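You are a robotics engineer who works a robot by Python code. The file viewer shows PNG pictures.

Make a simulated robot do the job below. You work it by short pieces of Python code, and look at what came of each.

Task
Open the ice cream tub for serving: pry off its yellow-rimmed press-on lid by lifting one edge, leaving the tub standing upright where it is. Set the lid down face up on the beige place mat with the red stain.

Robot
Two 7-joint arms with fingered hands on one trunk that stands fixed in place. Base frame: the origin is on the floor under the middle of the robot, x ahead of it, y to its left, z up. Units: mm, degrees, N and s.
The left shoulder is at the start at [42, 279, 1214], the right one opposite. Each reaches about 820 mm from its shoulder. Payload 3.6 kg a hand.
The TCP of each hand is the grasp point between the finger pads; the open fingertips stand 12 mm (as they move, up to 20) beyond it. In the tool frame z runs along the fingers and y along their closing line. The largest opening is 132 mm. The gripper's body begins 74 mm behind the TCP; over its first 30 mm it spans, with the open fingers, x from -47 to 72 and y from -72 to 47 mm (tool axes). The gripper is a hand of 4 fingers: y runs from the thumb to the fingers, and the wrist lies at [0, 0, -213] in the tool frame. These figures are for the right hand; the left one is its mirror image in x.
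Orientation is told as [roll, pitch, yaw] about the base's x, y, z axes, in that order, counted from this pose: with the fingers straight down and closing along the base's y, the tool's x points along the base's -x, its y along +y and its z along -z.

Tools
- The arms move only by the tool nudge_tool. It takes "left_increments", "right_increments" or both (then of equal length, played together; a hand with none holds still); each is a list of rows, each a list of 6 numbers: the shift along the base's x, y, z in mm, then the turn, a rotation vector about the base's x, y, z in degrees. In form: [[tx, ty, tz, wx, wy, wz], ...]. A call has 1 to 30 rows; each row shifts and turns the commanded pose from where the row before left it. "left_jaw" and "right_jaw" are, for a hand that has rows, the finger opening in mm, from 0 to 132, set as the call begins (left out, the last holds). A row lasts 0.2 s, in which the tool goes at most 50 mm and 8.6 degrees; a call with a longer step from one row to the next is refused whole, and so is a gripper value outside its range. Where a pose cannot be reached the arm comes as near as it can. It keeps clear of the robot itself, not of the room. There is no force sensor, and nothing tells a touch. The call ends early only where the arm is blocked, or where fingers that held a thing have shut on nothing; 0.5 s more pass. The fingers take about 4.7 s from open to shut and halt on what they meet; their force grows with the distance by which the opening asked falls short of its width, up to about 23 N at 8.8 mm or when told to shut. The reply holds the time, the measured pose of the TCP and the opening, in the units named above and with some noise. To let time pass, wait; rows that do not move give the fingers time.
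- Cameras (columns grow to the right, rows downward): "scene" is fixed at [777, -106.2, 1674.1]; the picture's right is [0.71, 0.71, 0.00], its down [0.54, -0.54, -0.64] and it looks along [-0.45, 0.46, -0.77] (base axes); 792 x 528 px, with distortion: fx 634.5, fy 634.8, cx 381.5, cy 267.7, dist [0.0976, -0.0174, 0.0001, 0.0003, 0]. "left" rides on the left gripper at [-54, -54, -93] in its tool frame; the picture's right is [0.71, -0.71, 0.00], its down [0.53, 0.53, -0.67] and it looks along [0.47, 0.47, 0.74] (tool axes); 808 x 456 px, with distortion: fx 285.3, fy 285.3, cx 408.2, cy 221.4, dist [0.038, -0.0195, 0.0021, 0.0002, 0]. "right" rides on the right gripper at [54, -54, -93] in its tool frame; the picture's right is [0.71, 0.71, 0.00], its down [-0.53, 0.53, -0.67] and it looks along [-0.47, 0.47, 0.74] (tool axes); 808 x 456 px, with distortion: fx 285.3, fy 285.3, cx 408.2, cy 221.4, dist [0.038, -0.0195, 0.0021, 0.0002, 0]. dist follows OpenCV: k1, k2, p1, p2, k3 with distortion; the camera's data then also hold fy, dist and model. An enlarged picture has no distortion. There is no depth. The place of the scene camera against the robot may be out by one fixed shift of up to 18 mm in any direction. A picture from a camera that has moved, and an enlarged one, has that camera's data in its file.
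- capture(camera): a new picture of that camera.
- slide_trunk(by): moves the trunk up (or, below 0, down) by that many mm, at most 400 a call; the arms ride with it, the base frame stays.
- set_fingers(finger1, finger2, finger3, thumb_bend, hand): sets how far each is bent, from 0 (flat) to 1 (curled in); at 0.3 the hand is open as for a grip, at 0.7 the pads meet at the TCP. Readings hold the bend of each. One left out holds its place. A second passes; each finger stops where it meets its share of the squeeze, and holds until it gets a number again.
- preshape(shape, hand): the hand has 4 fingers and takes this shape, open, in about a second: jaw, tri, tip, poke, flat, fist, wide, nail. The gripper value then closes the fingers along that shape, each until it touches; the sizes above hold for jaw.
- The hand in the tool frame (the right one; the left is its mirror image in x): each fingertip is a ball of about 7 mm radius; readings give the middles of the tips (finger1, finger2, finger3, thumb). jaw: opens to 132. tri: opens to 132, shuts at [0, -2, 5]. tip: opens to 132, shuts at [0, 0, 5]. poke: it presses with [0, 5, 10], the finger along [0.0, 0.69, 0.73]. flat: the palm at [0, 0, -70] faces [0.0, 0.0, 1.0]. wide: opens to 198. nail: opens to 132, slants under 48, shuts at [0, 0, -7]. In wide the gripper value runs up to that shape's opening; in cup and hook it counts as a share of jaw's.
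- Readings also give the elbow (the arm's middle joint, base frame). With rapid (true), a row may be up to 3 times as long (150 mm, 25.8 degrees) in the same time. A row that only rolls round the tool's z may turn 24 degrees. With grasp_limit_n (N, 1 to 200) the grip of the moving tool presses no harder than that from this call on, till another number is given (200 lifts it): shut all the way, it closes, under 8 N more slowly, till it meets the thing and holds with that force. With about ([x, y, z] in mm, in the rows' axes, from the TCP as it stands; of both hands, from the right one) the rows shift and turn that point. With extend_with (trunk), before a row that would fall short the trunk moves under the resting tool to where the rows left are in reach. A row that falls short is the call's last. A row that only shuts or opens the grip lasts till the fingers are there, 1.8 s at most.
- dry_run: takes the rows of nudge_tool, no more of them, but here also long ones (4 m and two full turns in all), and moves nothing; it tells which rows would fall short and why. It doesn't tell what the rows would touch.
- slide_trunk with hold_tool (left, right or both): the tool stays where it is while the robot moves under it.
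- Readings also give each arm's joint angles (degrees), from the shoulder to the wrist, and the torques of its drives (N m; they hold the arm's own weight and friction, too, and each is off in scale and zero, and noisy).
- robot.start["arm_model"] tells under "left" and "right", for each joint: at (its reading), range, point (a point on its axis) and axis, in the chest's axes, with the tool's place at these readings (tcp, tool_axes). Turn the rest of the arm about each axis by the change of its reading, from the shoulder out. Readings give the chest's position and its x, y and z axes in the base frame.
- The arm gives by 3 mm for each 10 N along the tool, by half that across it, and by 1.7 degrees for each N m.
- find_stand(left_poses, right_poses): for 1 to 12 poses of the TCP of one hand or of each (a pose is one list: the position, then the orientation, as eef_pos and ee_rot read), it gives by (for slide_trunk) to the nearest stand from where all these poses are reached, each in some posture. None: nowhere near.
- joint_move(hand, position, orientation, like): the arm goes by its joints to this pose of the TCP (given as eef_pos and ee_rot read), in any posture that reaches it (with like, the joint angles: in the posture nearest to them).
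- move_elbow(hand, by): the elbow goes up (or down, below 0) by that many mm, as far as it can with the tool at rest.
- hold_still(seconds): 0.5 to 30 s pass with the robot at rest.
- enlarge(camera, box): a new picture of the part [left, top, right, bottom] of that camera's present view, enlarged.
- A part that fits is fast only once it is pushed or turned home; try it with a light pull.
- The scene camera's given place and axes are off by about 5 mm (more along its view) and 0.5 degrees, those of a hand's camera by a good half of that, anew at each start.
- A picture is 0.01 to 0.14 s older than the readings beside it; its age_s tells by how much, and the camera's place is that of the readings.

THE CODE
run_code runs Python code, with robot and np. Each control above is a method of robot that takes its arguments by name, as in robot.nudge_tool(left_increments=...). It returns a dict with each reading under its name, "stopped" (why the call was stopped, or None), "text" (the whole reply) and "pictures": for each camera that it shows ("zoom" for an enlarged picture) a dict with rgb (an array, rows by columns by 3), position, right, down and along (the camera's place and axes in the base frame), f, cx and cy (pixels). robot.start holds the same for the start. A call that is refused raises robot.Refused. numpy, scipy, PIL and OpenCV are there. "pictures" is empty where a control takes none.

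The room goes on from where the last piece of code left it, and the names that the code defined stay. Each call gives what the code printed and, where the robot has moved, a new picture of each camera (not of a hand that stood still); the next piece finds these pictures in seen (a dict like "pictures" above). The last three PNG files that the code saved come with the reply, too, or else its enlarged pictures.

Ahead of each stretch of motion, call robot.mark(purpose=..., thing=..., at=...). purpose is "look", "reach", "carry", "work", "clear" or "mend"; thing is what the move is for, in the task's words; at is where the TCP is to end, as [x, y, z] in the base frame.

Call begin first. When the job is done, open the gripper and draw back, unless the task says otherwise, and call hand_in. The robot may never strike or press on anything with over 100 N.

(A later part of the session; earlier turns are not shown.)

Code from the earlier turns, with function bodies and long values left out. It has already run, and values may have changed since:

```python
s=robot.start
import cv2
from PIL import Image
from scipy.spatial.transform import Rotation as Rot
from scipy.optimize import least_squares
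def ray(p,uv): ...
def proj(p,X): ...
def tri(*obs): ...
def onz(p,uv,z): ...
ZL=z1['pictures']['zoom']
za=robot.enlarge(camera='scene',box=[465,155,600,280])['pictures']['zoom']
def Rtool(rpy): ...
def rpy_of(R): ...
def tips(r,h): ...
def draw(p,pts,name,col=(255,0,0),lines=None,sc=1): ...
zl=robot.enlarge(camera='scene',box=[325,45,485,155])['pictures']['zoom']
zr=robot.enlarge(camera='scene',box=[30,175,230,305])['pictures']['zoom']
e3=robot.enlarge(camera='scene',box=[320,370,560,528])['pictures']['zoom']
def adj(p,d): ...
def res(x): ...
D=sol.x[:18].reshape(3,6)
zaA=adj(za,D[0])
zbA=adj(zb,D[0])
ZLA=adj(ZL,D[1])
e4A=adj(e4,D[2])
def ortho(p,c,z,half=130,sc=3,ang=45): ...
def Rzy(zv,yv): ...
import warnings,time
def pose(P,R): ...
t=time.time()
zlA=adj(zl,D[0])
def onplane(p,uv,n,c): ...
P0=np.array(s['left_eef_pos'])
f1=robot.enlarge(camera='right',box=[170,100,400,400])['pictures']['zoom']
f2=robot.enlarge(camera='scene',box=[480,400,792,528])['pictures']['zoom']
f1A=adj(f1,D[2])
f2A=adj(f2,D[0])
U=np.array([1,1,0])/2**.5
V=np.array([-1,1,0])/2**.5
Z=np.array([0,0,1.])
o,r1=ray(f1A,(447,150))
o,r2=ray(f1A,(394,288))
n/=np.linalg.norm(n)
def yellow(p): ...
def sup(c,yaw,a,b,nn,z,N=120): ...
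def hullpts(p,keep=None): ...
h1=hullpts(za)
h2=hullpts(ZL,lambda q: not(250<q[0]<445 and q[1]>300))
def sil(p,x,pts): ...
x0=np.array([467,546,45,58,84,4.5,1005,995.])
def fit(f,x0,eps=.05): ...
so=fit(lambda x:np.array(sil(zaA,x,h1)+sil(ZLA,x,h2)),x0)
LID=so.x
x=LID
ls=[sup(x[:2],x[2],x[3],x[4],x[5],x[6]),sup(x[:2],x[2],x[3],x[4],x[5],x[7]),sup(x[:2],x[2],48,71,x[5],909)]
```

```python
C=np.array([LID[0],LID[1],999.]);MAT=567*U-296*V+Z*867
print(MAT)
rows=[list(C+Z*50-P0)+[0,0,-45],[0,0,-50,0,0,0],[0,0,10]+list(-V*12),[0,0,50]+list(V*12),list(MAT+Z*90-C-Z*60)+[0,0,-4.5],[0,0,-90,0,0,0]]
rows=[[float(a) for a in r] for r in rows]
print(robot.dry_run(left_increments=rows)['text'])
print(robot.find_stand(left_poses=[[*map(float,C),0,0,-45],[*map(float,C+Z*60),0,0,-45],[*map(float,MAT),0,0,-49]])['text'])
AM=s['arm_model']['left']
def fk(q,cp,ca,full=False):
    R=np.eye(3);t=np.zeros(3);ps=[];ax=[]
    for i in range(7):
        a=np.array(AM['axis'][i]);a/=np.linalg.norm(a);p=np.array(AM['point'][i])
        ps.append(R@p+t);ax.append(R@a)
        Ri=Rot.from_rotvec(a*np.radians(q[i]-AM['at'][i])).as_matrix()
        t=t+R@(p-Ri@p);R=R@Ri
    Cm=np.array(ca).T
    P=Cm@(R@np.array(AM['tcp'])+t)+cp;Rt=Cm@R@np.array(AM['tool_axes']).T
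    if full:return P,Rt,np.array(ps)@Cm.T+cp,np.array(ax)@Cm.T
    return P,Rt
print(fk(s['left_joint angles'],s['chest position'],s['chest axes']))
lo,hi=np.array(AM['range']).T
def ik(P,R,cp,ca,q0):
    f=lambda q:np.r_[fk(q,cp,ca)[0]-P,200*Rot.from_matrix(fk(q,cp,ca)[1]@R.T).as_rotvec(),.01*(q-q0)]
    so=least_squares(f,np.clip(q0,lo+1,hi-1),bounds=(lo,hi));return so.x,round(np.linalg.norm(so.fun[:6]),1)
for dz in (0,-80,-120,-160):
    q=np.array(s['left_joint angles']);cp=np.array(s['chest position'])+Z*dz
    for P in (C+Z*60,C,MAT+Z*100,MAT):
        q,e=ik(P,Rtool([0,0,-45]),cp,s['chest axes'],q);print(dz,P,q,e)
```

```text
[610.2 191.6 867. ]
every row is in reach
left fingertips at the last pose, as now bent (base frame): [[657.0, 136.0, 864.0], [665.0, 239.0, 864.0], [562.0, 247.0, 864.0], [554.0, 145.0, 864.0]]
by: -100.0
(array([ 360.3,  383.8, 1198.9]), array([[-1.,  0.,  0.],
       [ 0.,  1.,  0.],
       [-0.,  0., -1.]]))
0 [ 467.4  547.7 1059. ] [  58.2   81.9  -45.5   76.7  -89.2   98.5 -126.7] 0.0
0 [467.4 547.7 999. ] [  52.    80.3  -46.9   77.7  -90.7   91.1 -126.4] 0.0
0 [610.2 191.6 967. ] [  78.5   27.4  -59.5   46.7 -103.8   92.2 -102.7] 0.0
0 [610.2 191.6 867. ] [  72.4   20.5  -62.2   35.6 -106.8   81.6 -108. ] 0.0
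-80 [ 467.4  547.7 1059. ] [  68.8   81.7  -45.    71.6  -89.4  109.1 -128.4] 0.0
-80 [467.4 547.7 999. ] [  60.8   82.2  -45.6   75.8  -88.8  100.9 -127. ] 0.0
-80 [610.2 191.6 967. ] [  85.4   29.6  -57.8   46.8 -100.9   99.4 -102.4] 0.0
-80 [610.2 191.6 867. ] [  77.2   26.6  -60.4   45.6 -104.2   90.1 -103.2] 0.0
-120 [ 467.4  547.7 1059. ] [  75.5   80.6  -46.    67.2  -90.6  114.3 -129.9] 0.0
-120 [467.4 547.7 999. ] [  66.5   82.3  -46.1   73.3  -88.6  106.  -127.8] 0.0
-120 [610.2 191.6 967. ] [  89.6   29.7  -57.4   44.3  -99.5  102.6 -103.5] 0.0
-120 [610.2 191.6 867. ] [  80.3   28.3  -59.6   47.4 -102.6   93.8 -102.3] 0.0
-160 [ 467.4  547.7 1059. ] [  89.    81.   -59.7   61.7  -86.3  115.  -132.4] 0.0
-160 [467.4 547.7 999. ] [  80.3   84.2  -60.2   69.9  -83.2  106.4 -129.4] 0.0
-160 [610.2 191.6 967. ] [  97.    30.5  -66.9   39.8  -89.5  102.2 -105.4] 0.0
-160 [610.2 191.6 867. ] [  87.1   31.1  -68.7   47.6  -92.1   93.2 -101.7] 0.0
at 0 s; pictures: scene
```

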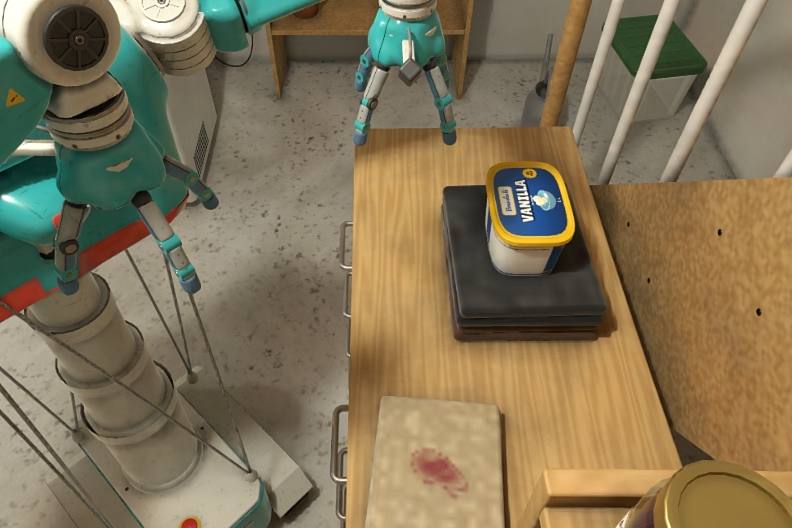

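```python
cmdP=P0.copy();cmdR=Rtool(s['left_ee_rot']);LOG=[]
def show(r):
    LOG.append(r)
    print('stopped',r['stopped'],'t',r['time_s'])
    for k in ('eef_pos','ee_rot','width','bend','fingertips','joint angles','joint torques'):print(' ',k,r['left_'+k])
def rows_to(poses):
    P,R=cmdP,cmdR;out=[]
    for p,r in poses:
        out.append([float(a) for a in np.r_[p-P,np.degrees(Rot.from_matrix(r@R.T).as_rotvec())]]);P,R=p,r
    return out
def play(poses,**k):
    global cmdP,cmdR
    r=robot.nudge_tool(left_increments=rows_to(poses),**k)
    cmdP,cmdR=np.array(poses[-1][0],float),poses[-1][1]
    show(r);print('  cmd',cmdP,rpy_of(cmdR))
    if r['stopped']:print(r['text'])
    return r
def line(P,R,n,P1=None,R1=None,ease=True):
    P1=cmdP if P1 is None else P1;R1=cmdR if R1 is None else R1
    w=Rot.from_matrix(R@R1.T).as_rotvec();ts=np.arange(1,n+1)/n
    if ease:ts=ts*ts*(3-2*ts)
    return [(P1+(np.array(P)-P1)*t,Rot.from_rotvec(w*t).as_matrix()@R1) for t in ts]
robot.mark(purpose='reach',thing='yellow-rimmed lid of the ice cream tub',at=[float(a) for a in C])
show(robot.preshape(shape='tip',hand='left'))
RG=Rtool([0,0,-45])
r=play(line(C+Z*45,RG,11))
```

```text
stopped None t 0.9
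  eef_pos [359.4, 383.3, 1196.2]
  ee_rot [0.0, 0.0, 0.0]
  width 132.1
  bend [0.07, 0.3, 0.07, 0.23]
  fingertips [[-94.7, -0.5, -7.5], [0.0, 73.0, 4.9], [95.2, -0.6, -7.5], [0.2, -72.4, 4.8]]
  joint angles [70.7, 86.6, -33.7, 111.2, -68.1, 115.2, -41.4]
  joint torques [12.63, 4.89, 3.93, -0.68, -0.04, 0.08, 0.02]
stopped None t 4.3
  eef_pos [467.8, 546.6, 1045.2]
  ee_rot [-0.2, 0.2, -45.0]
  width 131.5
  bend [0.06, 0.3, 0.06, 0.3]
  fingertips [[-95.9, -0.2, -9.7], [0.0, 73.0, 4.9], [96.4, -0.6, -9.7], [0.2, -72.4, 4.8]]
  joint angles [58.9, 82.1, -48.9, 76.5, -88.2, 96.2, -126.8]
  joint torques [15.51, 8.21, 4.74, 0.83, 0.0, 0.21, 0.09]
  cmd [ 467.4  547.7 1044. ] [  0.   0. -45.]
at 4 s; pictures: scene, left
```

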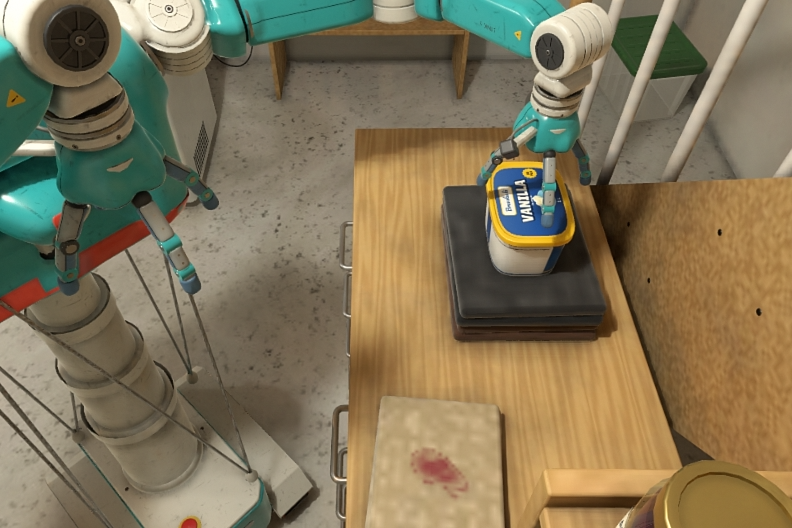

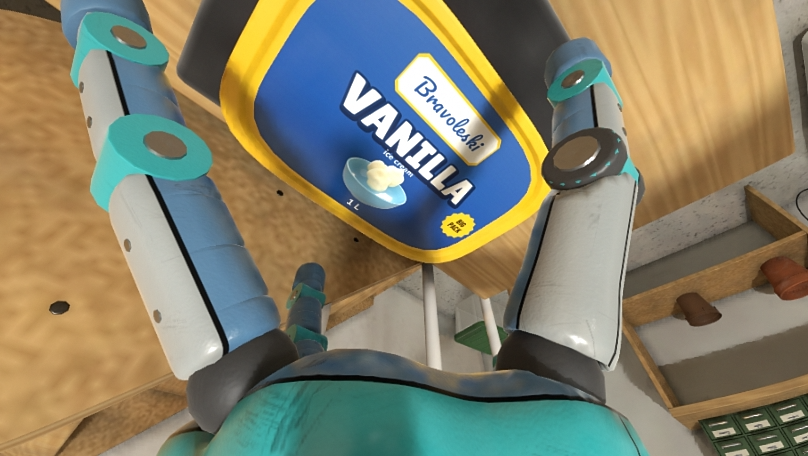

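```python
L1=seen['left'];L1A=adj(L1,D[1]);r1=r
g1=robot.enlarge(camera='left',box=[200,0,580,275])['pictures']['zoom'];g1A=adj(g1,D[1])
g2=robot.enlarge(camera='scene',box=[455,125,615,255])['pictures']['zoom'];g2A=adj(g2,D[0])
draw(g1A,None,'a.png',lines=ls[:2]);draw(g2A,tips(r,'left'),'b.png')
Image.fromarray(np.hstack([ortho(zaA,C,1002.3,100),ortho(g1A,C,1002.3,100)])).save('c.png')
```

```text
at 4 s; pictures: a.png, b.png, c.png
```

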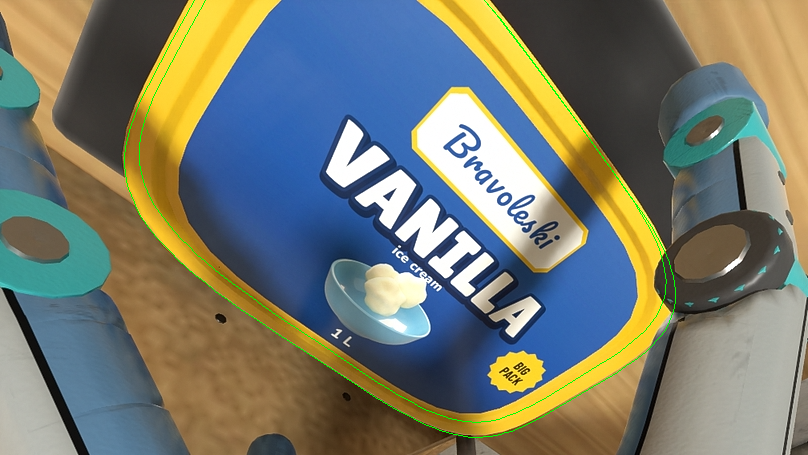

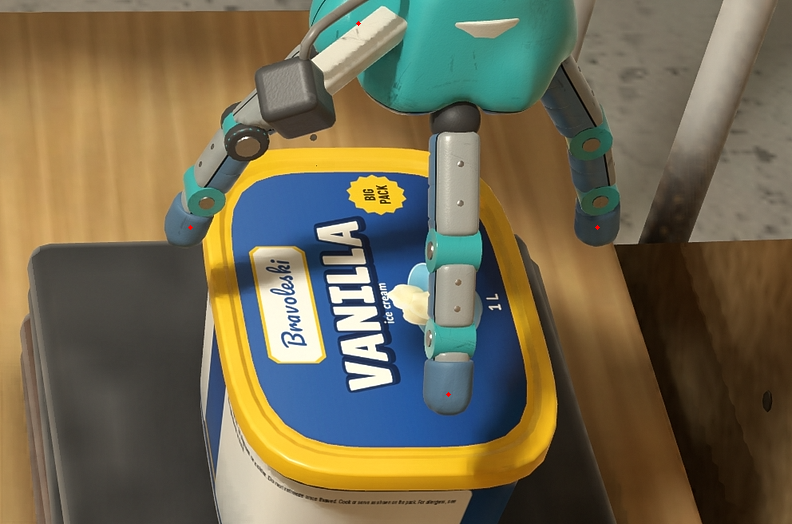

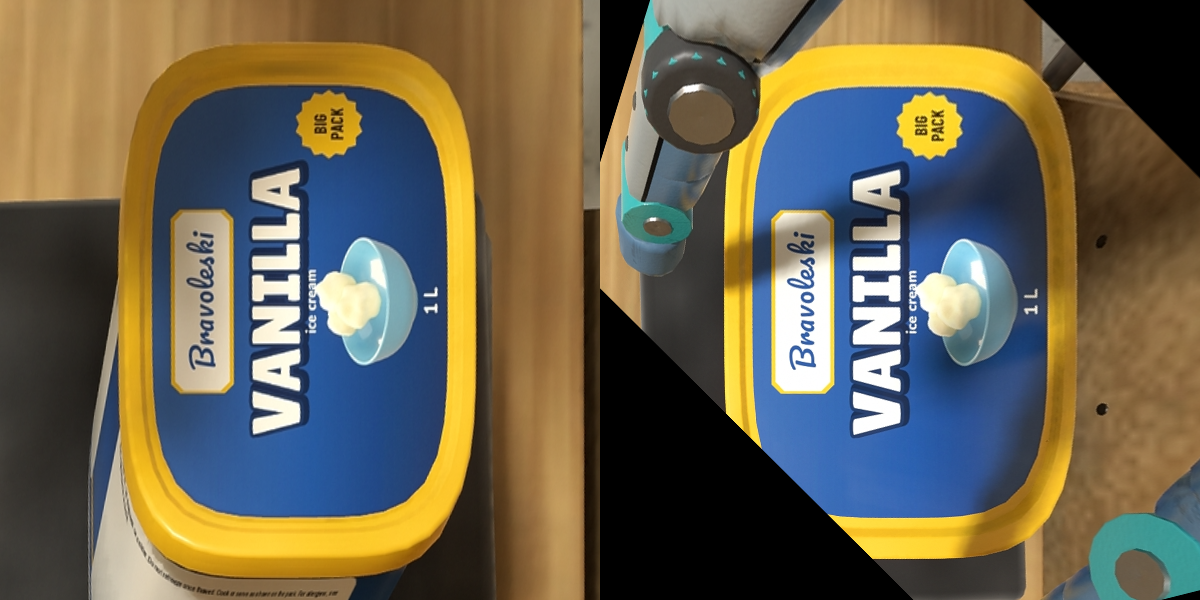

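```python
r2=play(line(C+np.array([-.3,.7,-.3]),RG,4))
r3=play([(cmdP,cmdR)],left_jaw=100)
g2=robot.enlarge(camera='scene',box=[455,165,615,285])['pictures']['zoom'];g2A=adj(g2,D[0])
draw(g2A,tips(r3,'left'),'b.png',lines=ls)
```

```text
stopped None t 5.5
  eef_pos [466.9, 547.4, 999.1]
  ee_rot [-0.2, 0.2, -45.0]
  width 131.5
  bend [0.06, 0.3, 0.06, 0.3]
  fingertips [[-95.9, -0.2, -9.7], [0.0, 73.0, 4.9], [96.4, -0.6, -9.7], [0.2, -72.4, 4.8]]
  joint angles [54.1, 81.0, -49.9, 77.4, -89.2, 90.4, -126.6]
  joint torques [14.5, 8.34, 4.69, 0.7, -0.05, 0.07, 0.04]
  cmd [467.1 548.4 998.7] [  0.   0. -45.]
stopped None t 6.8
  eef_pos [467.9, 549.0, 999.9]
  ee_rot [-0.2, 0.1, -45.0]
  width 115.1
  bend [0.1, 0.35, 0.11, 0.36]
  fingertips [[-91.9, -0.4, -5.4], [-0.4, 63.2, 5.6], [91.9, 0.0, -4.8], [0.0, -62.3, 6.5]]
  joint angles [54.1, 81.1, -49.8, 77.3, -89.2, 90.5, -126.7]
  joint torques [13.55, 7.98, 4.66, 1.24, 0.33, 0.15, 0.12]
  cmd [467.1 548.4 998.7] [  0.   0. -45.]
at 7 s; pictures: scene, left, b.png
```

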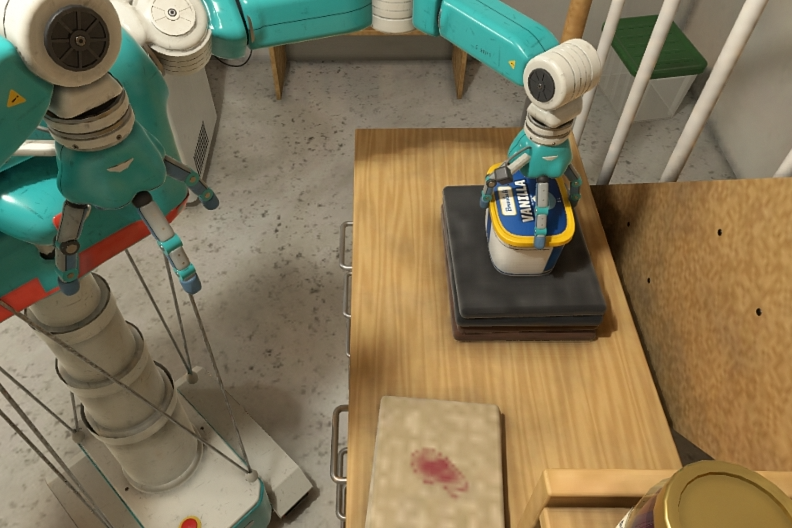

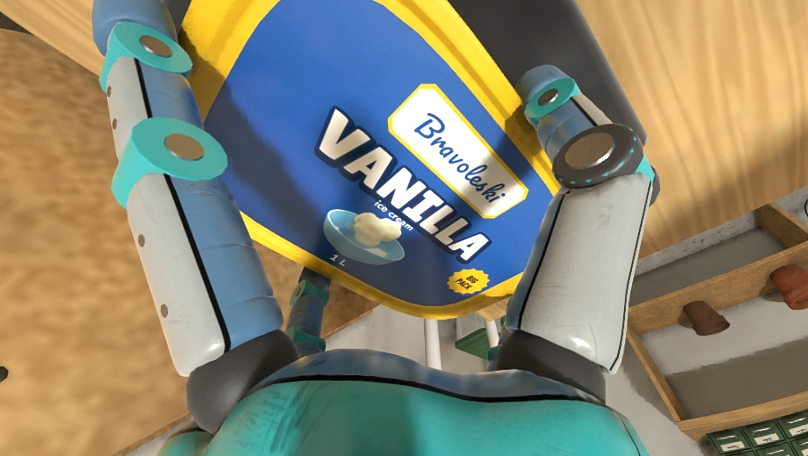

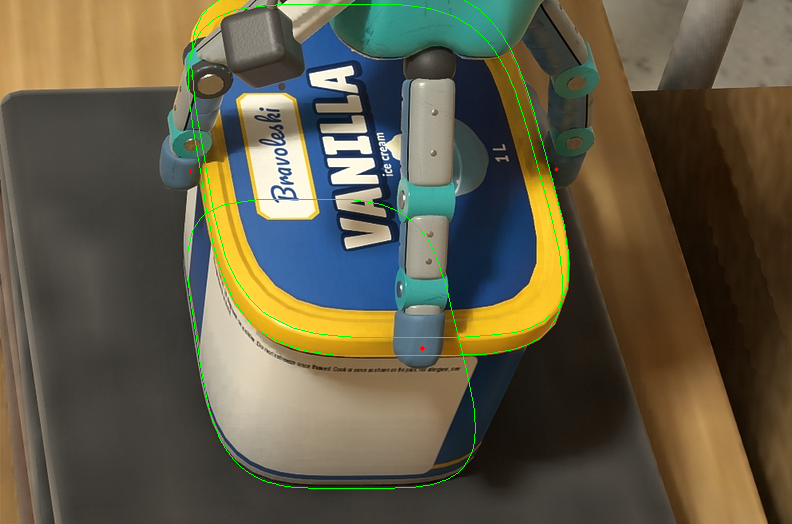

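```python
PG=cmdP.copy();HINGE=C-55*U+2*Z
def pry(a,dz,du=0):
    Q=Rot.from_rotvec(-V*np.radians(a)).as_matrix()
    return HINGE+Q@(PG-HINGE)+dz*Z+du*U,Q@RG
robot.mark(purpose='work',thing='one edge of the yellow-rimmed lid',at=[float(a) for a in pry(7,-2.5)[0]])
r4=play([pry(1,-1.5),pry(2.2,-2.5),pry(3.4,-3),pry(4.6,-3),pry(5.8,-3),pry(7,-3)])
g3=robot.enlarge(camera='scene',box=[455,165,615,285])['pictures']['zoom'];g3A=adj(g3,D[0])
draw(g3A,tips(r4,'left'),'b.png',lines=ls[2:])
```

```text
stopped None t 8.3
  eef_pos [465.5, 547.6, 1002.9]
  ee_rot [6.0, 0.3, -44.8]
  width 114.1
  bend [0.1, 0.36, 0.11, 0.36]
  fingertips [[-91.9, -0.4, -5.4], [0.1, 63.5, 6.2], [91.6, -0.3, -5.2], [0.3, -64.0, 5.2]]
  joint angles [52.3, 84.4, -49.6, 85.2, -92.8, 86.0, -121.6]
  joint torques [15.95, 10.12, 5.76, -0.53, -1.36, -0.39, 0.07]
  cmd [ 467.   548.3 1002.5] [  7.   0. -45.]
at 8 s; pictures: scene, left, b.png
```

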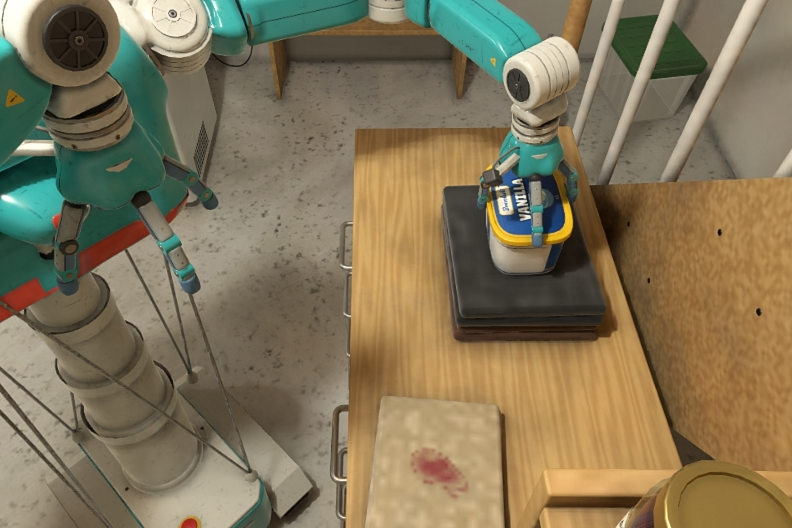

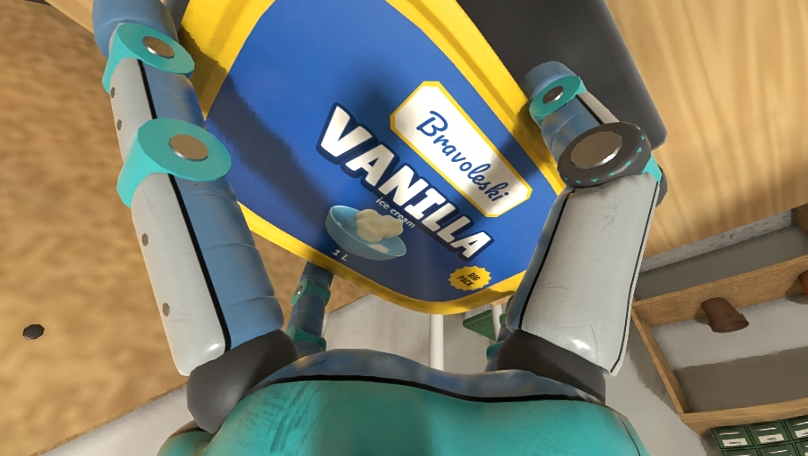

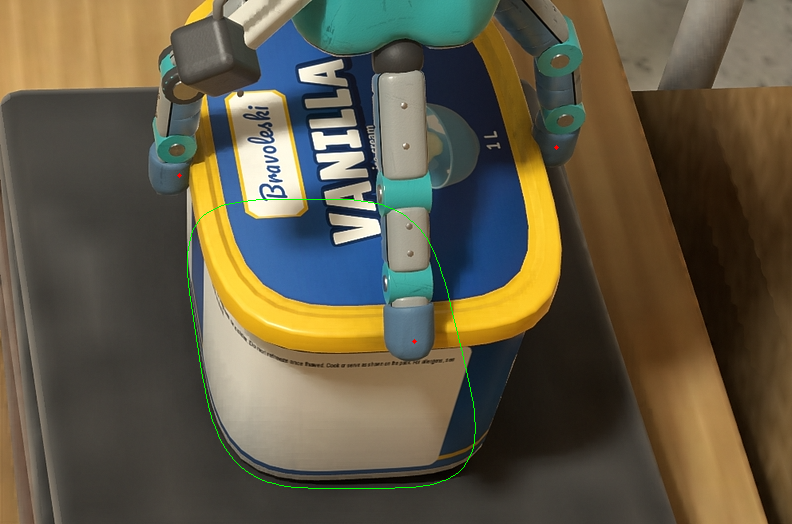

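```python
sift=cv2.SIFT_create(contrastThreshold=.02)
REF=ortho(g1A,C,1002.3,100)
mk=np.zeros(REF.shape[:2],np.uint8);mk[85:500,165:445]=255
kR,dR=sift.detectAndCompute(cv2.cvtColor(REF,cv2.COLOR_RGB2GRAY),mk)
C0=np.array([C[0],C[1],1002.3]);B=np.c_[U,V,Z]
def lidpose(ps,c=None):
    c=C0 if c is None else np.array(c,float);obs=[]
    for p in ps:
        im=ortho(p,c,c[2],100);k,d=sift.detectAndCompute(cv2.cvtColor(im,cv2.COLOR_RGB2GRAY),None)
        m=[a for a,b in cv2.BFMatcher().knnMatch(dR,d,k=2) if a.distance<.75*b.distance]
        a=np.float32([kR[i.queryIdx].pt for i in m]);b=np.float32([k[i.trainIdx].pt for i in m])
        H,inl=cv2.findHomography(a,b,cv2.RANSAC,1.5);inl=inl.ravel()>0;a,b=a[inl],b[inl]
        loc=np.c_[(a[:,0]-300)/3,(300-a[:,1])/3,np.zeros(len(a))]
        W=c+np.c_[(b[:,0]-300)/3,(300-b[:,1])/3,np.zeros(len(a))]@B.T
        d=W-p['position'];obs.append((loc,p['position'],d/np.linalg.norm(d,axis=1)[:,None]))
    def f(x):
        R=Rot.from_rotvec(np.radians(x[3:])).as_matrix()
        return np.concatenate([np.cross(C0+(l@R.T+x[:3])@B.T-o,d).ravel() for l,o,d in obs])
    so=least_squares(f,np.r_[(c-C0)@B,0,0,0]);return so.x,[len(o[0]) for o in obs]
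print('lid uvz, rot',lidpose([adj(seen['left'],D[1])]),lidpose([g3A,adj(seen['left'],D[1])]))
def jac(r):
    P,R,ps,ax=fk(r['left_joint angles'],r['chest position'],r['chest axes'],True)
    return np.c_[np.cross(ax,(P-ps)/1000)@B,ax@B],P,R,ps,ax
def gravcols(r):
    J,P,R,ps,ax=jac(r);cols=[]
    for c,n in [((ps[2]+ps[3])/2,3),(ps[3],3),(ps[5],5),(P-R[:,2]*110,7)]:
        cols.append([ (np.cross(ax[i],(c-ps[i])/1000)[2]*9.81 if i<n else 0) for i in range(7)])
    return np.array(cols).T
free=[s,r1,r2]
from scipy.optimize import nnls
mm,_=nnls(np.vstack([gravcols(r) for r in free]),np.concatenate([r['left_joint torques'] for r in free]))
print(mm)
for q in free:print(np.round(q['left_joint torques']-gravcols(q)@mm,2).tolist())
off=np.mean([q['left_joint torques']-gravcols(q)@mm for q in free[1:]],0)
def wrench(r):
    J=jac(r)[0][:,[0,2,4]];t=r['left_joint torques']-gravcols(r)@mm-off;w=1/np.array([.6,.4,.3,.2,.08,.08,.08])
    x=np.linalg.lstsq(J*w[:,None],t*w,rcond=None)[0]
    return 'Fu %.1f Fz %.1f Mv %.2f'%tuple(x),np.round(t-J@x,2).tolist()
for q in (r2,r3,r4):print(wrench(q))
x=lidpose([g3A,adj(seen['left'],D[1])])[0]
def moved(x,L): return C0+(((L-C0)@B)@Rot.from_rotvec(np.radians(x[3:])).as_matrix().T+x[:3])@B.T
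g4=robot.enlarge(camera='scene',box=[475,210,590,290])['pictures']['zoom'];g4A=adj(g4,D[0])
draw(g4A,None,'a.png');draw(g4A,None,'b.png',lines=[moved(x,l) for l in ls])
print('near base edge',(moved(x,np.array([C0-47*U-93.3*Z]))-C0)@B)
```

```text
lid uvz, rot (array([-1.9, -1.2,  1.5,  0. , -3.8,  0.1]), [105]) (array([-4.7, -3.3,  5.8, -1.6, -2.8,  0.4]), [77, 105])
[4.3 0.  0.  2. ]
[2.34, -1.21, -1.54, 0.97, -0.06, 0.11, 0.07]
[2.93, -1.79, -1.81, 0.94, -0.0, 0.2, 0.09]
[2.02, -2.41, -1.93, 0.77, -0.05, 0.06, 0.04]
('Fu 0.3 Fz -0.7 Mv 0.01', [-0.17, -0.18, 0.14, -0.02, 0.02, -0.03, -0.02])
('Fu -2.1 Fz -1.0 Mv -0.15', [-0.83, -0.07, 0.33, 0.0, 0.12, -0.16, 0.05])
('Fu 4.6 Fz 1.2 Mv -0.19', [0.47, -0.03, -0.15, -0.01, -0.13, 0.21, 0.0])
near base edge [[-47.2  -6.3 -89.6]]
at 8 s; pictures: a.png, b.png
```

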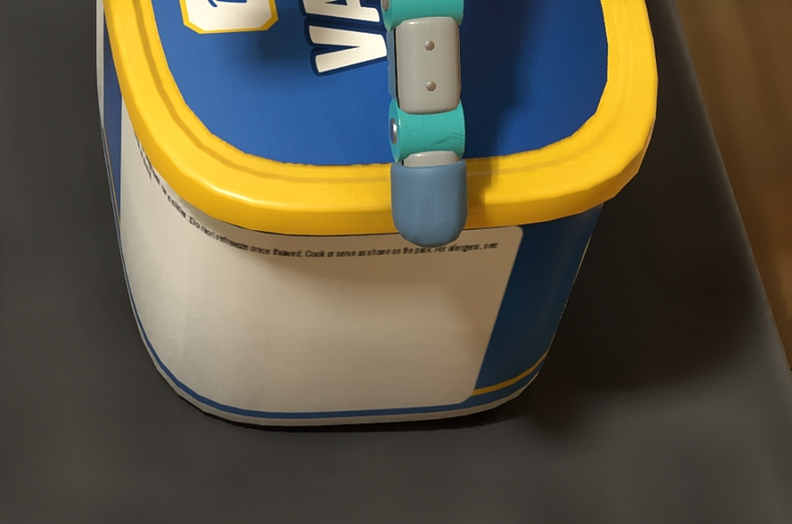

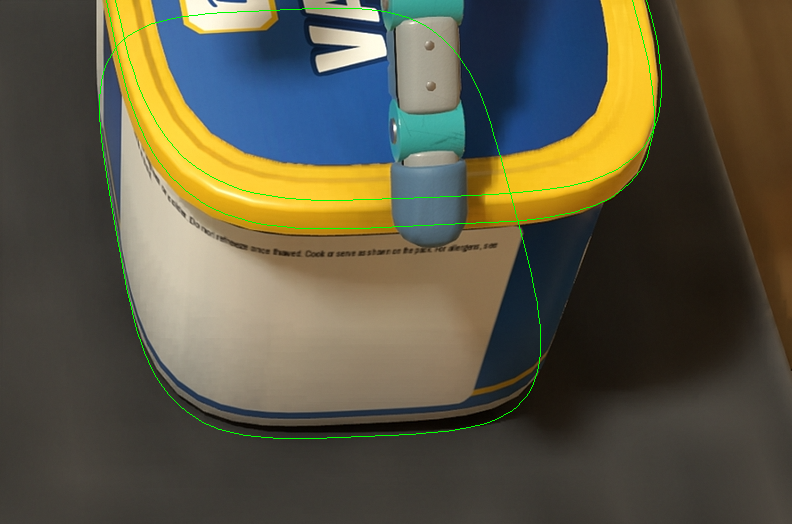

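```python
c1=robot.capture(camera='left');print(c1['text'])
pl=adj(c1['pictures']['left'],D[1]);print(pl['position'],seen['left']['position'],np.round(pl['along'],4).tolist(),np.round(seen['left']['along'],4).tolist())
g5=adj(robot.enlarge(camera='scene',box=[465,155,600,280])['pictures']['zoom'],D[0])
print(lidpose([pl]),lidpose([g5]),lidpose([pl,g5]))
print('ref',lidpose([L1A]),lidpose([zaA]),lidpose([zaA,L1A]))
print('grip',lidpose([adj(r3['pictures']['left'],D[1])]) if r3['pictures'] else None,lidpose([g2A]))
draw(g5,None,'a.png');draw(zaA,None,'b.png')
```

```text
taken
[ 459.1  463.  1089.6] [ 459.9  463.7 1089.6] [0.0478, 0.7224, -0.6898] [0.0503, 0.7232, -0.6888]
(array([-1.9, -1.2,  1.5,  0. , -3.8,  0.1]), [103]) (array([-4.6, -0.3,  3.7,  0.1, -3.9,  0.2]), [77]) (array([-4.8, -3.3,  5.9, -1.5, -2.7,  0.5]), [103, 77])
ref (array([ 0. , -0.1, -0. , -0.1, -0.1, -0. ]), [156]) (array([-0.3, -0. ,  0.3,  0.2, -0.1,  0.1]), [175]) (array([-0.2, -0.3,  0.5,  0. , -0.1,  0.1]), [175, 156])
grip None (array([-0.5, -0.4,  0.6,  0.1, -0.1,  0.2]), [95])
at 8 s; pictures: a.png, b.png
```

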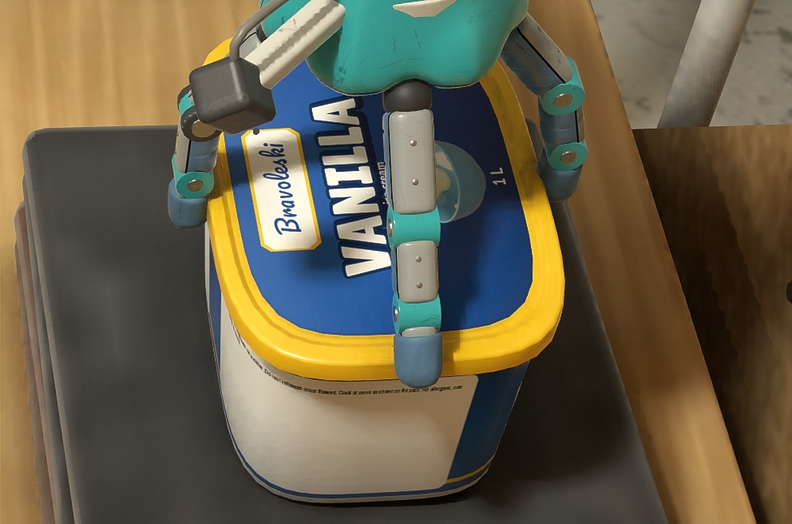

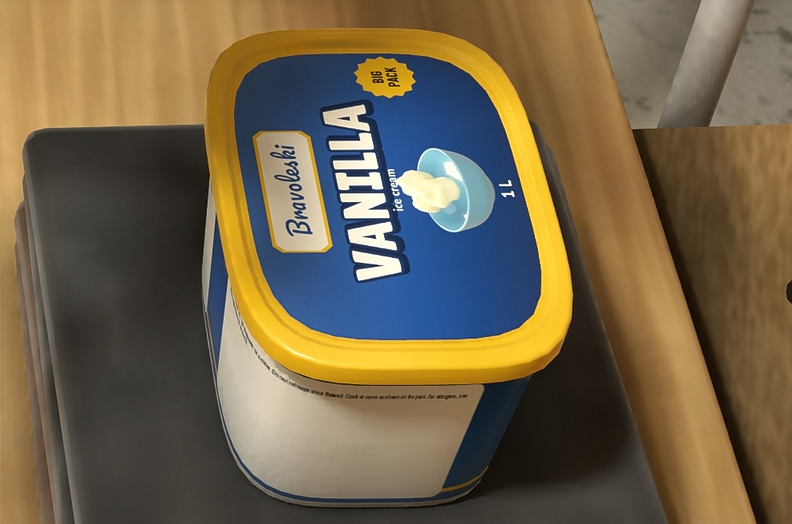

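```python
def st(a,z,u): return PG+z*Z+u*U,Rot.from_rotvec(-V*np.radians(a)).as_matrix()@RG
def look(r):
    global g5,pl
    print(wrench(r))
    pl=adj(robot.capture(camera='left')['pictures']['left'],D[1])
    g5=adj(robot.enlarge(camera='scene',box=[465,155,600,280])['pictures']['zoom'],D[0])
    try: print('hand',lidpose([pl]),'scene',lidpose([g5]))
    except Exception as e: print(e)
    draw(g5,None,'a.png',lines=ls[2:])
robot.mark(purpose='work',thing='one edge of the yellow-rimmed lid',at=[float(a) for a in st(10,-3,4)[0]])
r5=play([st(7.3,1.5,.3),st(7.8,-.3,1),st(8.5,-1.6,2),st(9.2,-2.5,3),st(10,-3,4)])
look(r5)
```

```text
stopped None t 9.6
  eef_pos [468.4, 550.8, 1000.2]
  ee_rot [8.5, 0.2, -45.0]
  width 113.9
  bend [0.09, 0.36, 0.1, 0.37]
  fingertips [[-93.4, 0.6, -6.9], [0.1, 63.5, 6.2], [91.3, 0.5, -5.6], [0.3, -63.2, 5.4]]
  joint angles [51.4, 84.8, -49.7, 86.8, -94.9, 83.9, -120.4]
  joint torques [13.0, 8.06, 4.4, -0.61, -1.51, -0.84, 0.08]
  cmd [469.9 551.2 995.7] [ 10.   0. -45.]
('Fu 4.8 Fz -5.3 Mv -0.64', [0.05, -0.77, 0.33, -0.07, 0.04, -0.08, 0.01])
hand (array([ 0.2, -1.1,  1.1, -0.1, -2.3, -0.1]), [94]) scene (array([-1.7, -0.5,  2.7,  0. , -2.5,  0. ]), [68])
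at 10 s; pictures: scene, left, a.png
```

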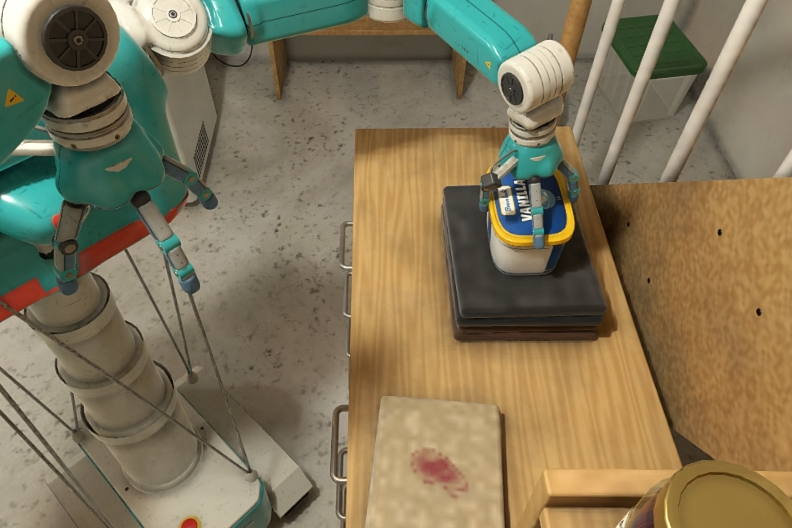

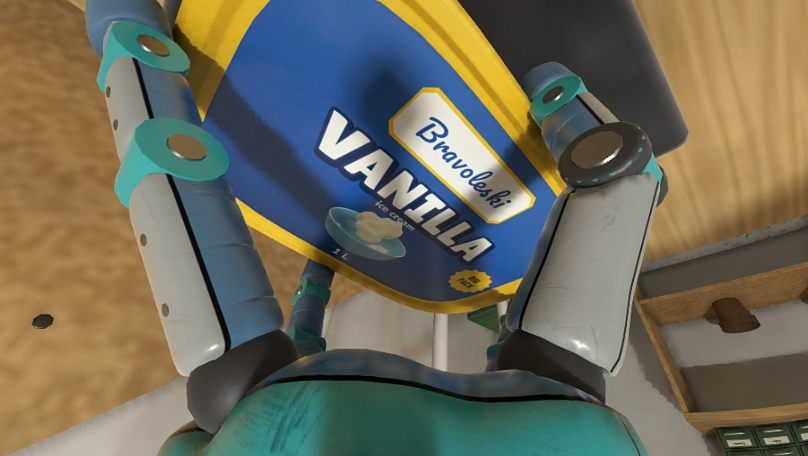

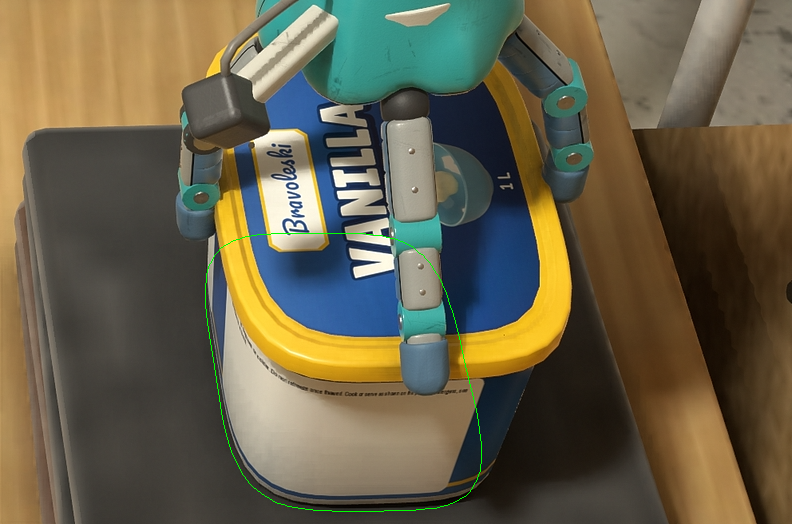

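```python
robot.mark(purpose='work',thing='one edge of the yellow-rimmed lid',at=[float(a) for a in st(11,-3.5,10)[0]])
r6=play([st(10.3,-3.2,6),st(10.7,-3.4,8),st(11,-3.5,10)],left_jaw=90)
look(r6)
for q in LOG:print(q['chest position'],q['chest axes'][0])
import os;print(sorted(os.listdir('.'))[-30:])
```

```text
stopped None t 10.5
  eef_pos [472.2, 554.0, 999.8]
  ee_rot [9.4, 0.0, -45.2]
  width 114.0
  bend [0.09, 0.36, 0.1, 0.36]
  fingertips [[-93.4, 0.6, -6.9], [0.1, 63.5, 6.2], [91.3, 0.5, -5.6], [0.3, -63.2, 5.4]]
  joint angles [51.3, 84.8, -49.7, 86.3, -95.5, 83.0, -121.0]
  joint torques [13.24, 7.98, 3.9, -0.44, -1.61, -0.54, 0.05]
  cmd [474.2 555.5 995.2] [ 11.   0. -45.]
('Fu 4.1 Fz -6.1 Mv -0.72', [0.6, -0.61, 0.08, -0.06, -0.13, 0.2, -0.01])
hand (array([ 6.3,  0.2,  1.2,  0.1, -2.6, -0.1]), [90]) scene (array([ 3.9,  0. ,  2.8,  0.1, -2.9, -0.1]), [81])
[5.0, 0.4, 1200.2] [0.9999, -0.0001, -0.0151]
[5.1, 0.4, 1200.0] [0.9999, 0.0, -0.0152]
[5.2, 0.4, 1200.0] [0.9999, 0.0, -0.0153]
[5.1, 0.6, 1200.0] [0.9999, 0.0, -0.0153]
[4.6, 0.1, 1200.0] [0.9999, 0.0, -0.0149]
[2.2, -0.3, 1199.4] [0.9999, 0.0, -0.0144]
[2.4, -0.4, 1199.4] [0.9999, 0.0, -0.0145]
['.link', '.mark', '.new', '.shown', 'a.png', 'b.png', 'c.png', 'now.json', 'pics', 'printed.txt']
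at 11 s; pictures: scene, left, a.png
```

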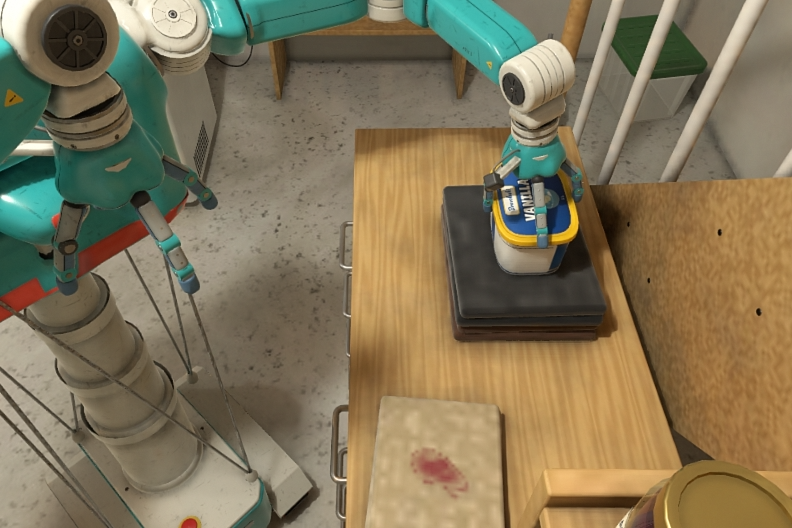

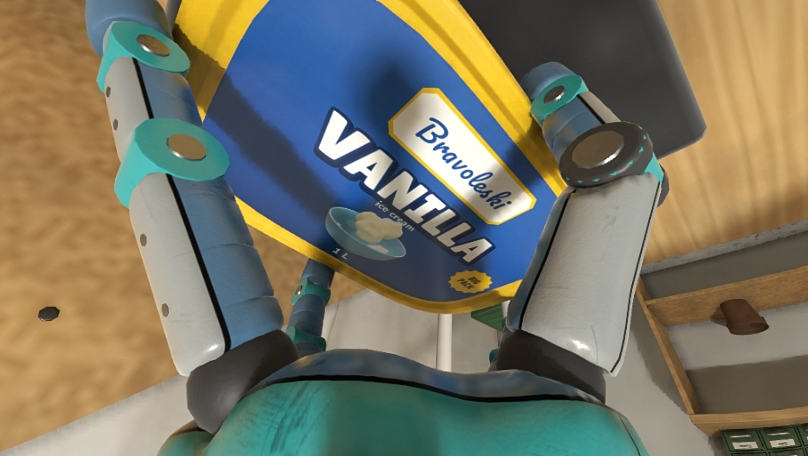

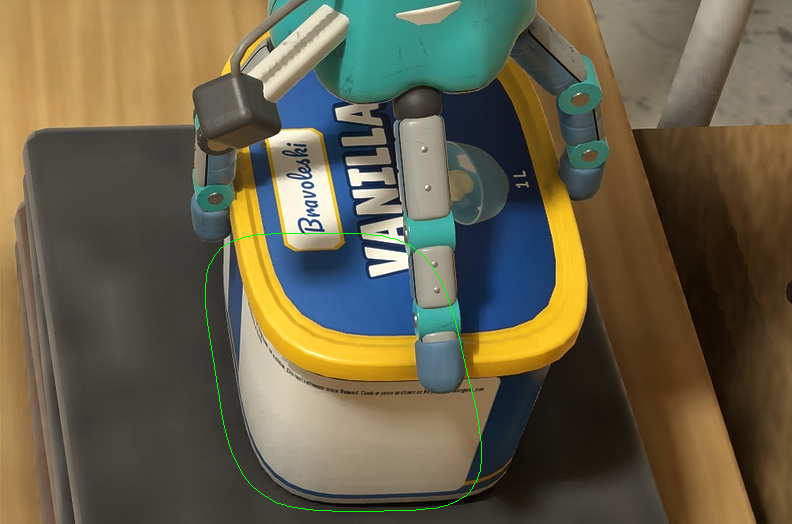

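```python
robot.mark(purpose='work',thing='one edge of the yellow-rimmed lid',at=[float(a) for a in st(11,6.5,5)[0]])
r7=play([st(11,-1,9),st(11,1,8),st(11,2.5,7),st(11,4,6),st(11,5.3,5.5),st(11,6.5,5)])
look(r7)
```

```text
stopped None t 12.0
  eef_pos [471.1, 551.5, 1004.1]
  ee_rot [10.7, 0.0, -45.2]
  width 113.7
  bend [0.09, 0.36, 0.11, 0.37]
  fingertips [[-92.9, 0.3, -6.5], [0.1, 63.5, 6.2], [91.3, 0.5, -5.6], [0.3, -63.2, 5.4]]
  joint angles [51.4, 85.7, -49.5, 88.6, -96.4, 82.9, -119.3]
  joint torques [17.94, 10.0, 6.88, 0.15, -0.51, -0.03, 0.09]
  cmd [ 470.7  551.9 1005.2] [ 11.   0. -45.]
('Fu 0.9 Fz 6.0 Mv 0.30', [1.36, -0.48, -0.23, -0.06, -0.05, 0.08, 0.03])
hand (array([ 4.7, -1.5,  3.6,  0.2, -5.5, -0.2]), [89]) scene (array([ 2.8, -0.9,  5.2,  0.3, -5.7, -0.1]), [79])
at 12 s; pictures: scene, left, a.png
```

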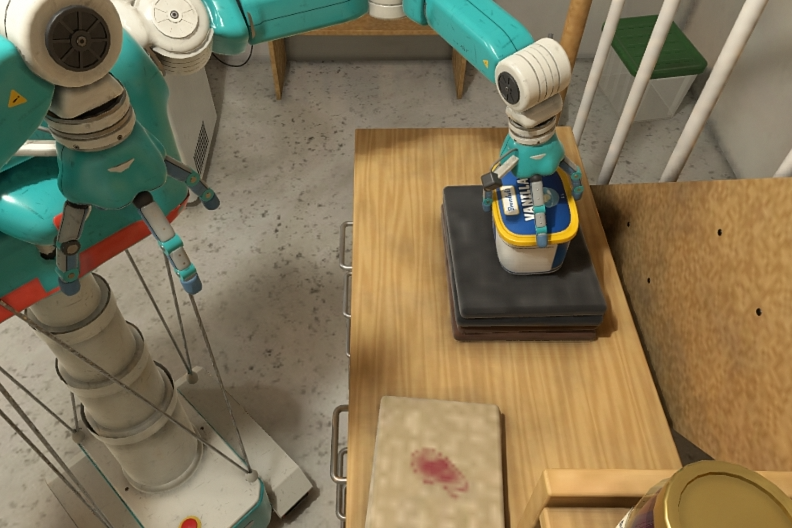

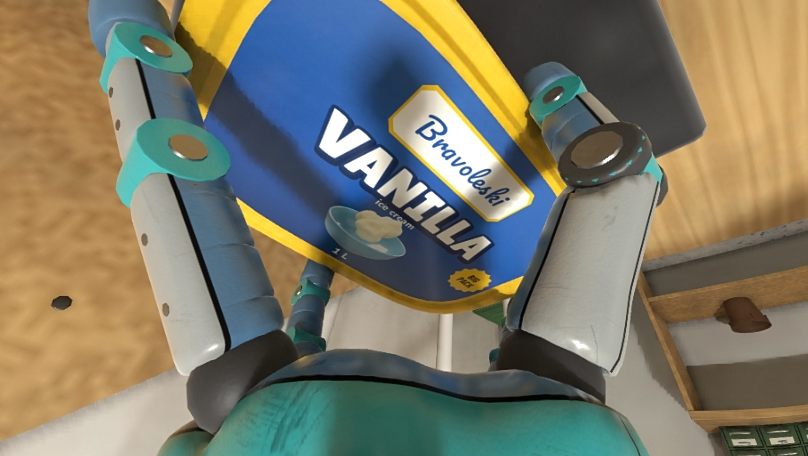

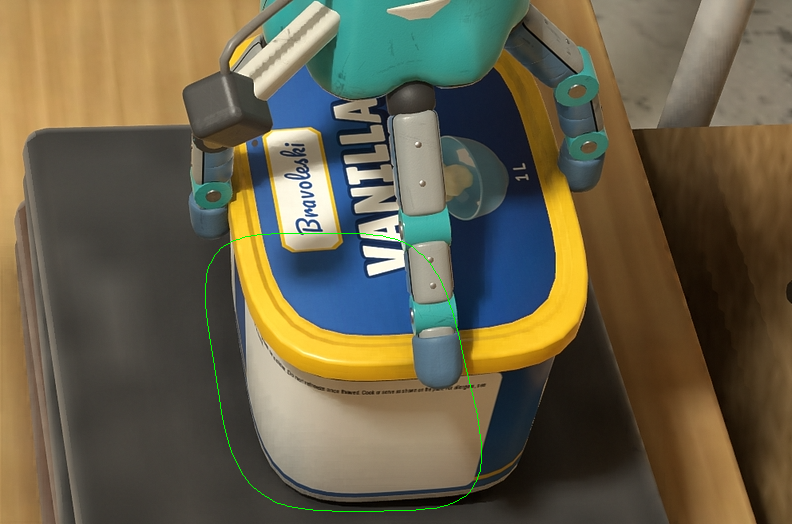

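```python
robot.mark(purpose='mend',thing='ice cream tub, level at its place',at=[float(a) for a in st(5.1,-1,2)[0]])
r8=play([st(9.3,6,4),st(7.2,4.8,3),st(5.6,3.2,2.2),st(5.1,1,2),st(5.1,-1,2)])
r9=play([(cmdP,cmdR)],left_jaw=128)
look(r9)
pts1=np.array([(605,260),(585,305),(565,347),(545,390),(527,424),(500,447),(460,463),(350,466),(250,463),(200,447),(170,428),(140,385),(115,300),(97,190),(92,125)],float)
pts2=np.array([(370,43),(410,43),(440,50),(465,67),(490,105),(510,160),(530,235),(538,290),(528,325),(515,355)],float)
def sil2(p,x,pts):
    P=np.vstack([sup(LID[:2],45,58-x[0],85.1-x[0],4,994.6),sup(LID[:2],45,x[1],x[2],4,x[3])])
    H=cv2.convexHull(proj(p,P).astype(np.float32));k=((P.mean(0)-p['position'])@p['along'])/p['f']
    return [k*cv2.pointPolygonTest(H,(q[0],q[1]),True) for q in pts]
so=fit(lambda x:np.array(sil2(zbA,x,pts1)+sil2(ZLA,x,pts2)),np.array([4,47,70,910.]));print('overhang,a,b,z',so.x,so.fun)
```

```text
stopped None t 13.2
  eef_pos [469.9, 550.9, 999.8]
  ee_rot [5.3, 0.1, -45.1]
  width 113.6
  bend [0.09, 0.36, 0.11, 0.36]
  fingertips [[-92.9, 0.3, -6.5], [0.1, 63.5, 6.2], [91.3, 0.5, -5.6], [0.3, -63.2, 5.4]]
  joint angles [52.4, 83.4, -49.7, 83.3, -92.7, 86.2, -123.1]
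  joint torques [16.09, 8.67, 6.0, 0.65, 0.06, -0.02, 0.0]
  cmd [468.5 549.8 997.7] [  5.1   0.  -45. ]
stopped None t 14.5
  eef_pos [467.5, 550.6, 999.2]
  ee_rot [5.2, 0.1, -45.1]
  width 129.1
  bend [0.07, 0.31, 0.06, 0.31]
  fingertips [[-94.0, 0.0, -6.9], [0.4, 71.3, 5.2], [96.3, -0.8, -8.8], [0.2, -70.6, 5.1]]
  joint angles [52.3, 83.4, -49.6, 83.2, -92.5, 86.2, -123.2]
  joint torques [13.84, 8.31, 5.06, 0.38, -0.09, 0.11, 0.03]
  cmd [468.5 549.8 997.7] [  5.1   0.  -45. ]
('Fu 1.1 Fz -0.5 Mv 0.35', [-0.34, -0.4, 0.3, -0.03, -0.01, 0.01, -0.03])
hand (array([ 3. , -1. , -2.5,  0.2,  0. , -0.2]), [86]) scene (array([ 1. , -0.4,  0.8,  0.1, -0.1, -0.1]), [78])
overhang,a,b,z [  3.7  49.7  72.5 912.8] [ 0.1 -0.3 -0.3 -0.4 -0.1  0.3 -0.6 -0.3 -0.3  0.3  0.1  0.1 -0.2 -0.4  0.   0.1 -0.2  0.5  0.9  0.8  0.1 -0.3  0.2  0.   0.5]
at 14 s; pictures: scene, left, a.png
```

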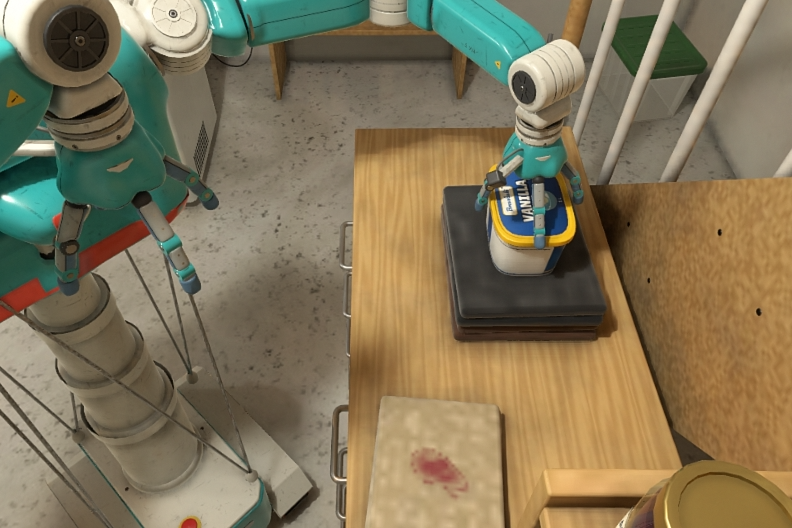

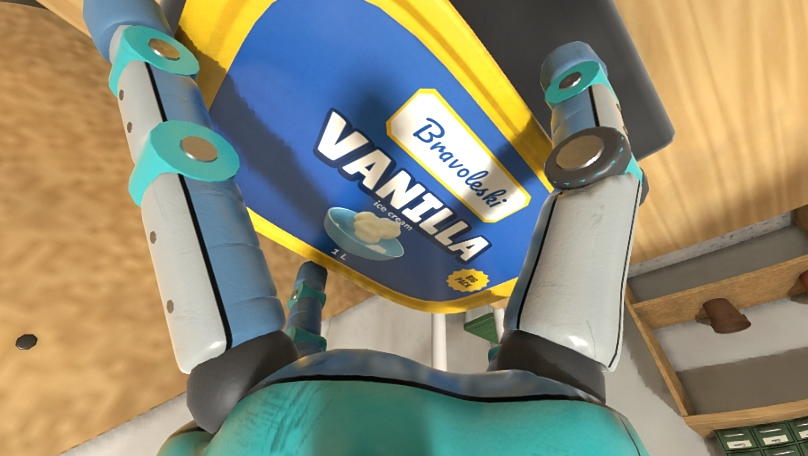

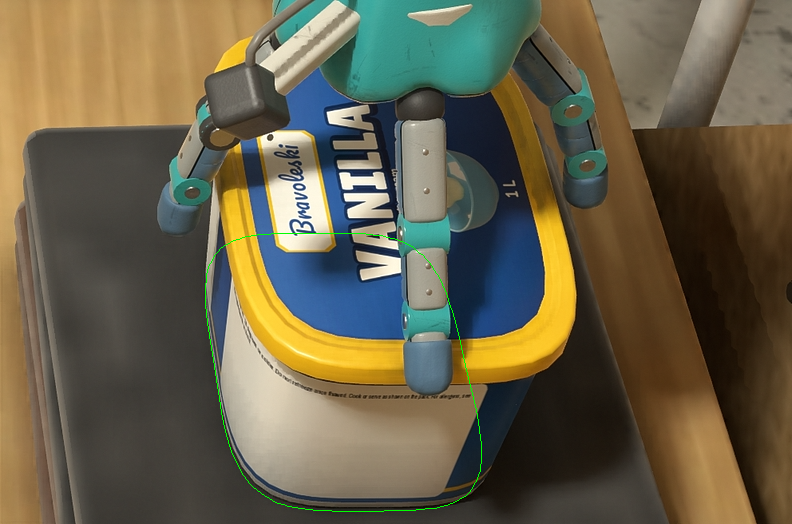

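```python
draw(g5,tips(r9,'left'),'a.png',lines=[l+1.3*U for l in ls[:2]])
draw(pl,tips(r9,'left'),'b.png',lines=[l+1.3*U for l in ls[:2]])
C1=C+1.3*U-.4*V
def bo(phi,v,z,u=0): return np.r_[(C1+v*V+u*U)[:2],z],Rot.from_rotvec(U*np.radians(phi)).as_matrix()@RG
print(bo(12,-50,995)[1][:,2]@B*100)
print(robot.dry_run(left_increments=rows_to([bo(12,-50,995),bo(22,-50,999)]))['text'])
```

```text
[ -0.   20.8 -97.8]
every row is in reach
left fingertips at the last pose, as now bent (base frame): [[567.0, 450.0, 972.0], [552.0, 565.0, 996.0], [443.0, 574.0, 1045.0], [452.0, 464.0, 996.0]]
at 14 s; pictures: scene, a.png, b.png
```

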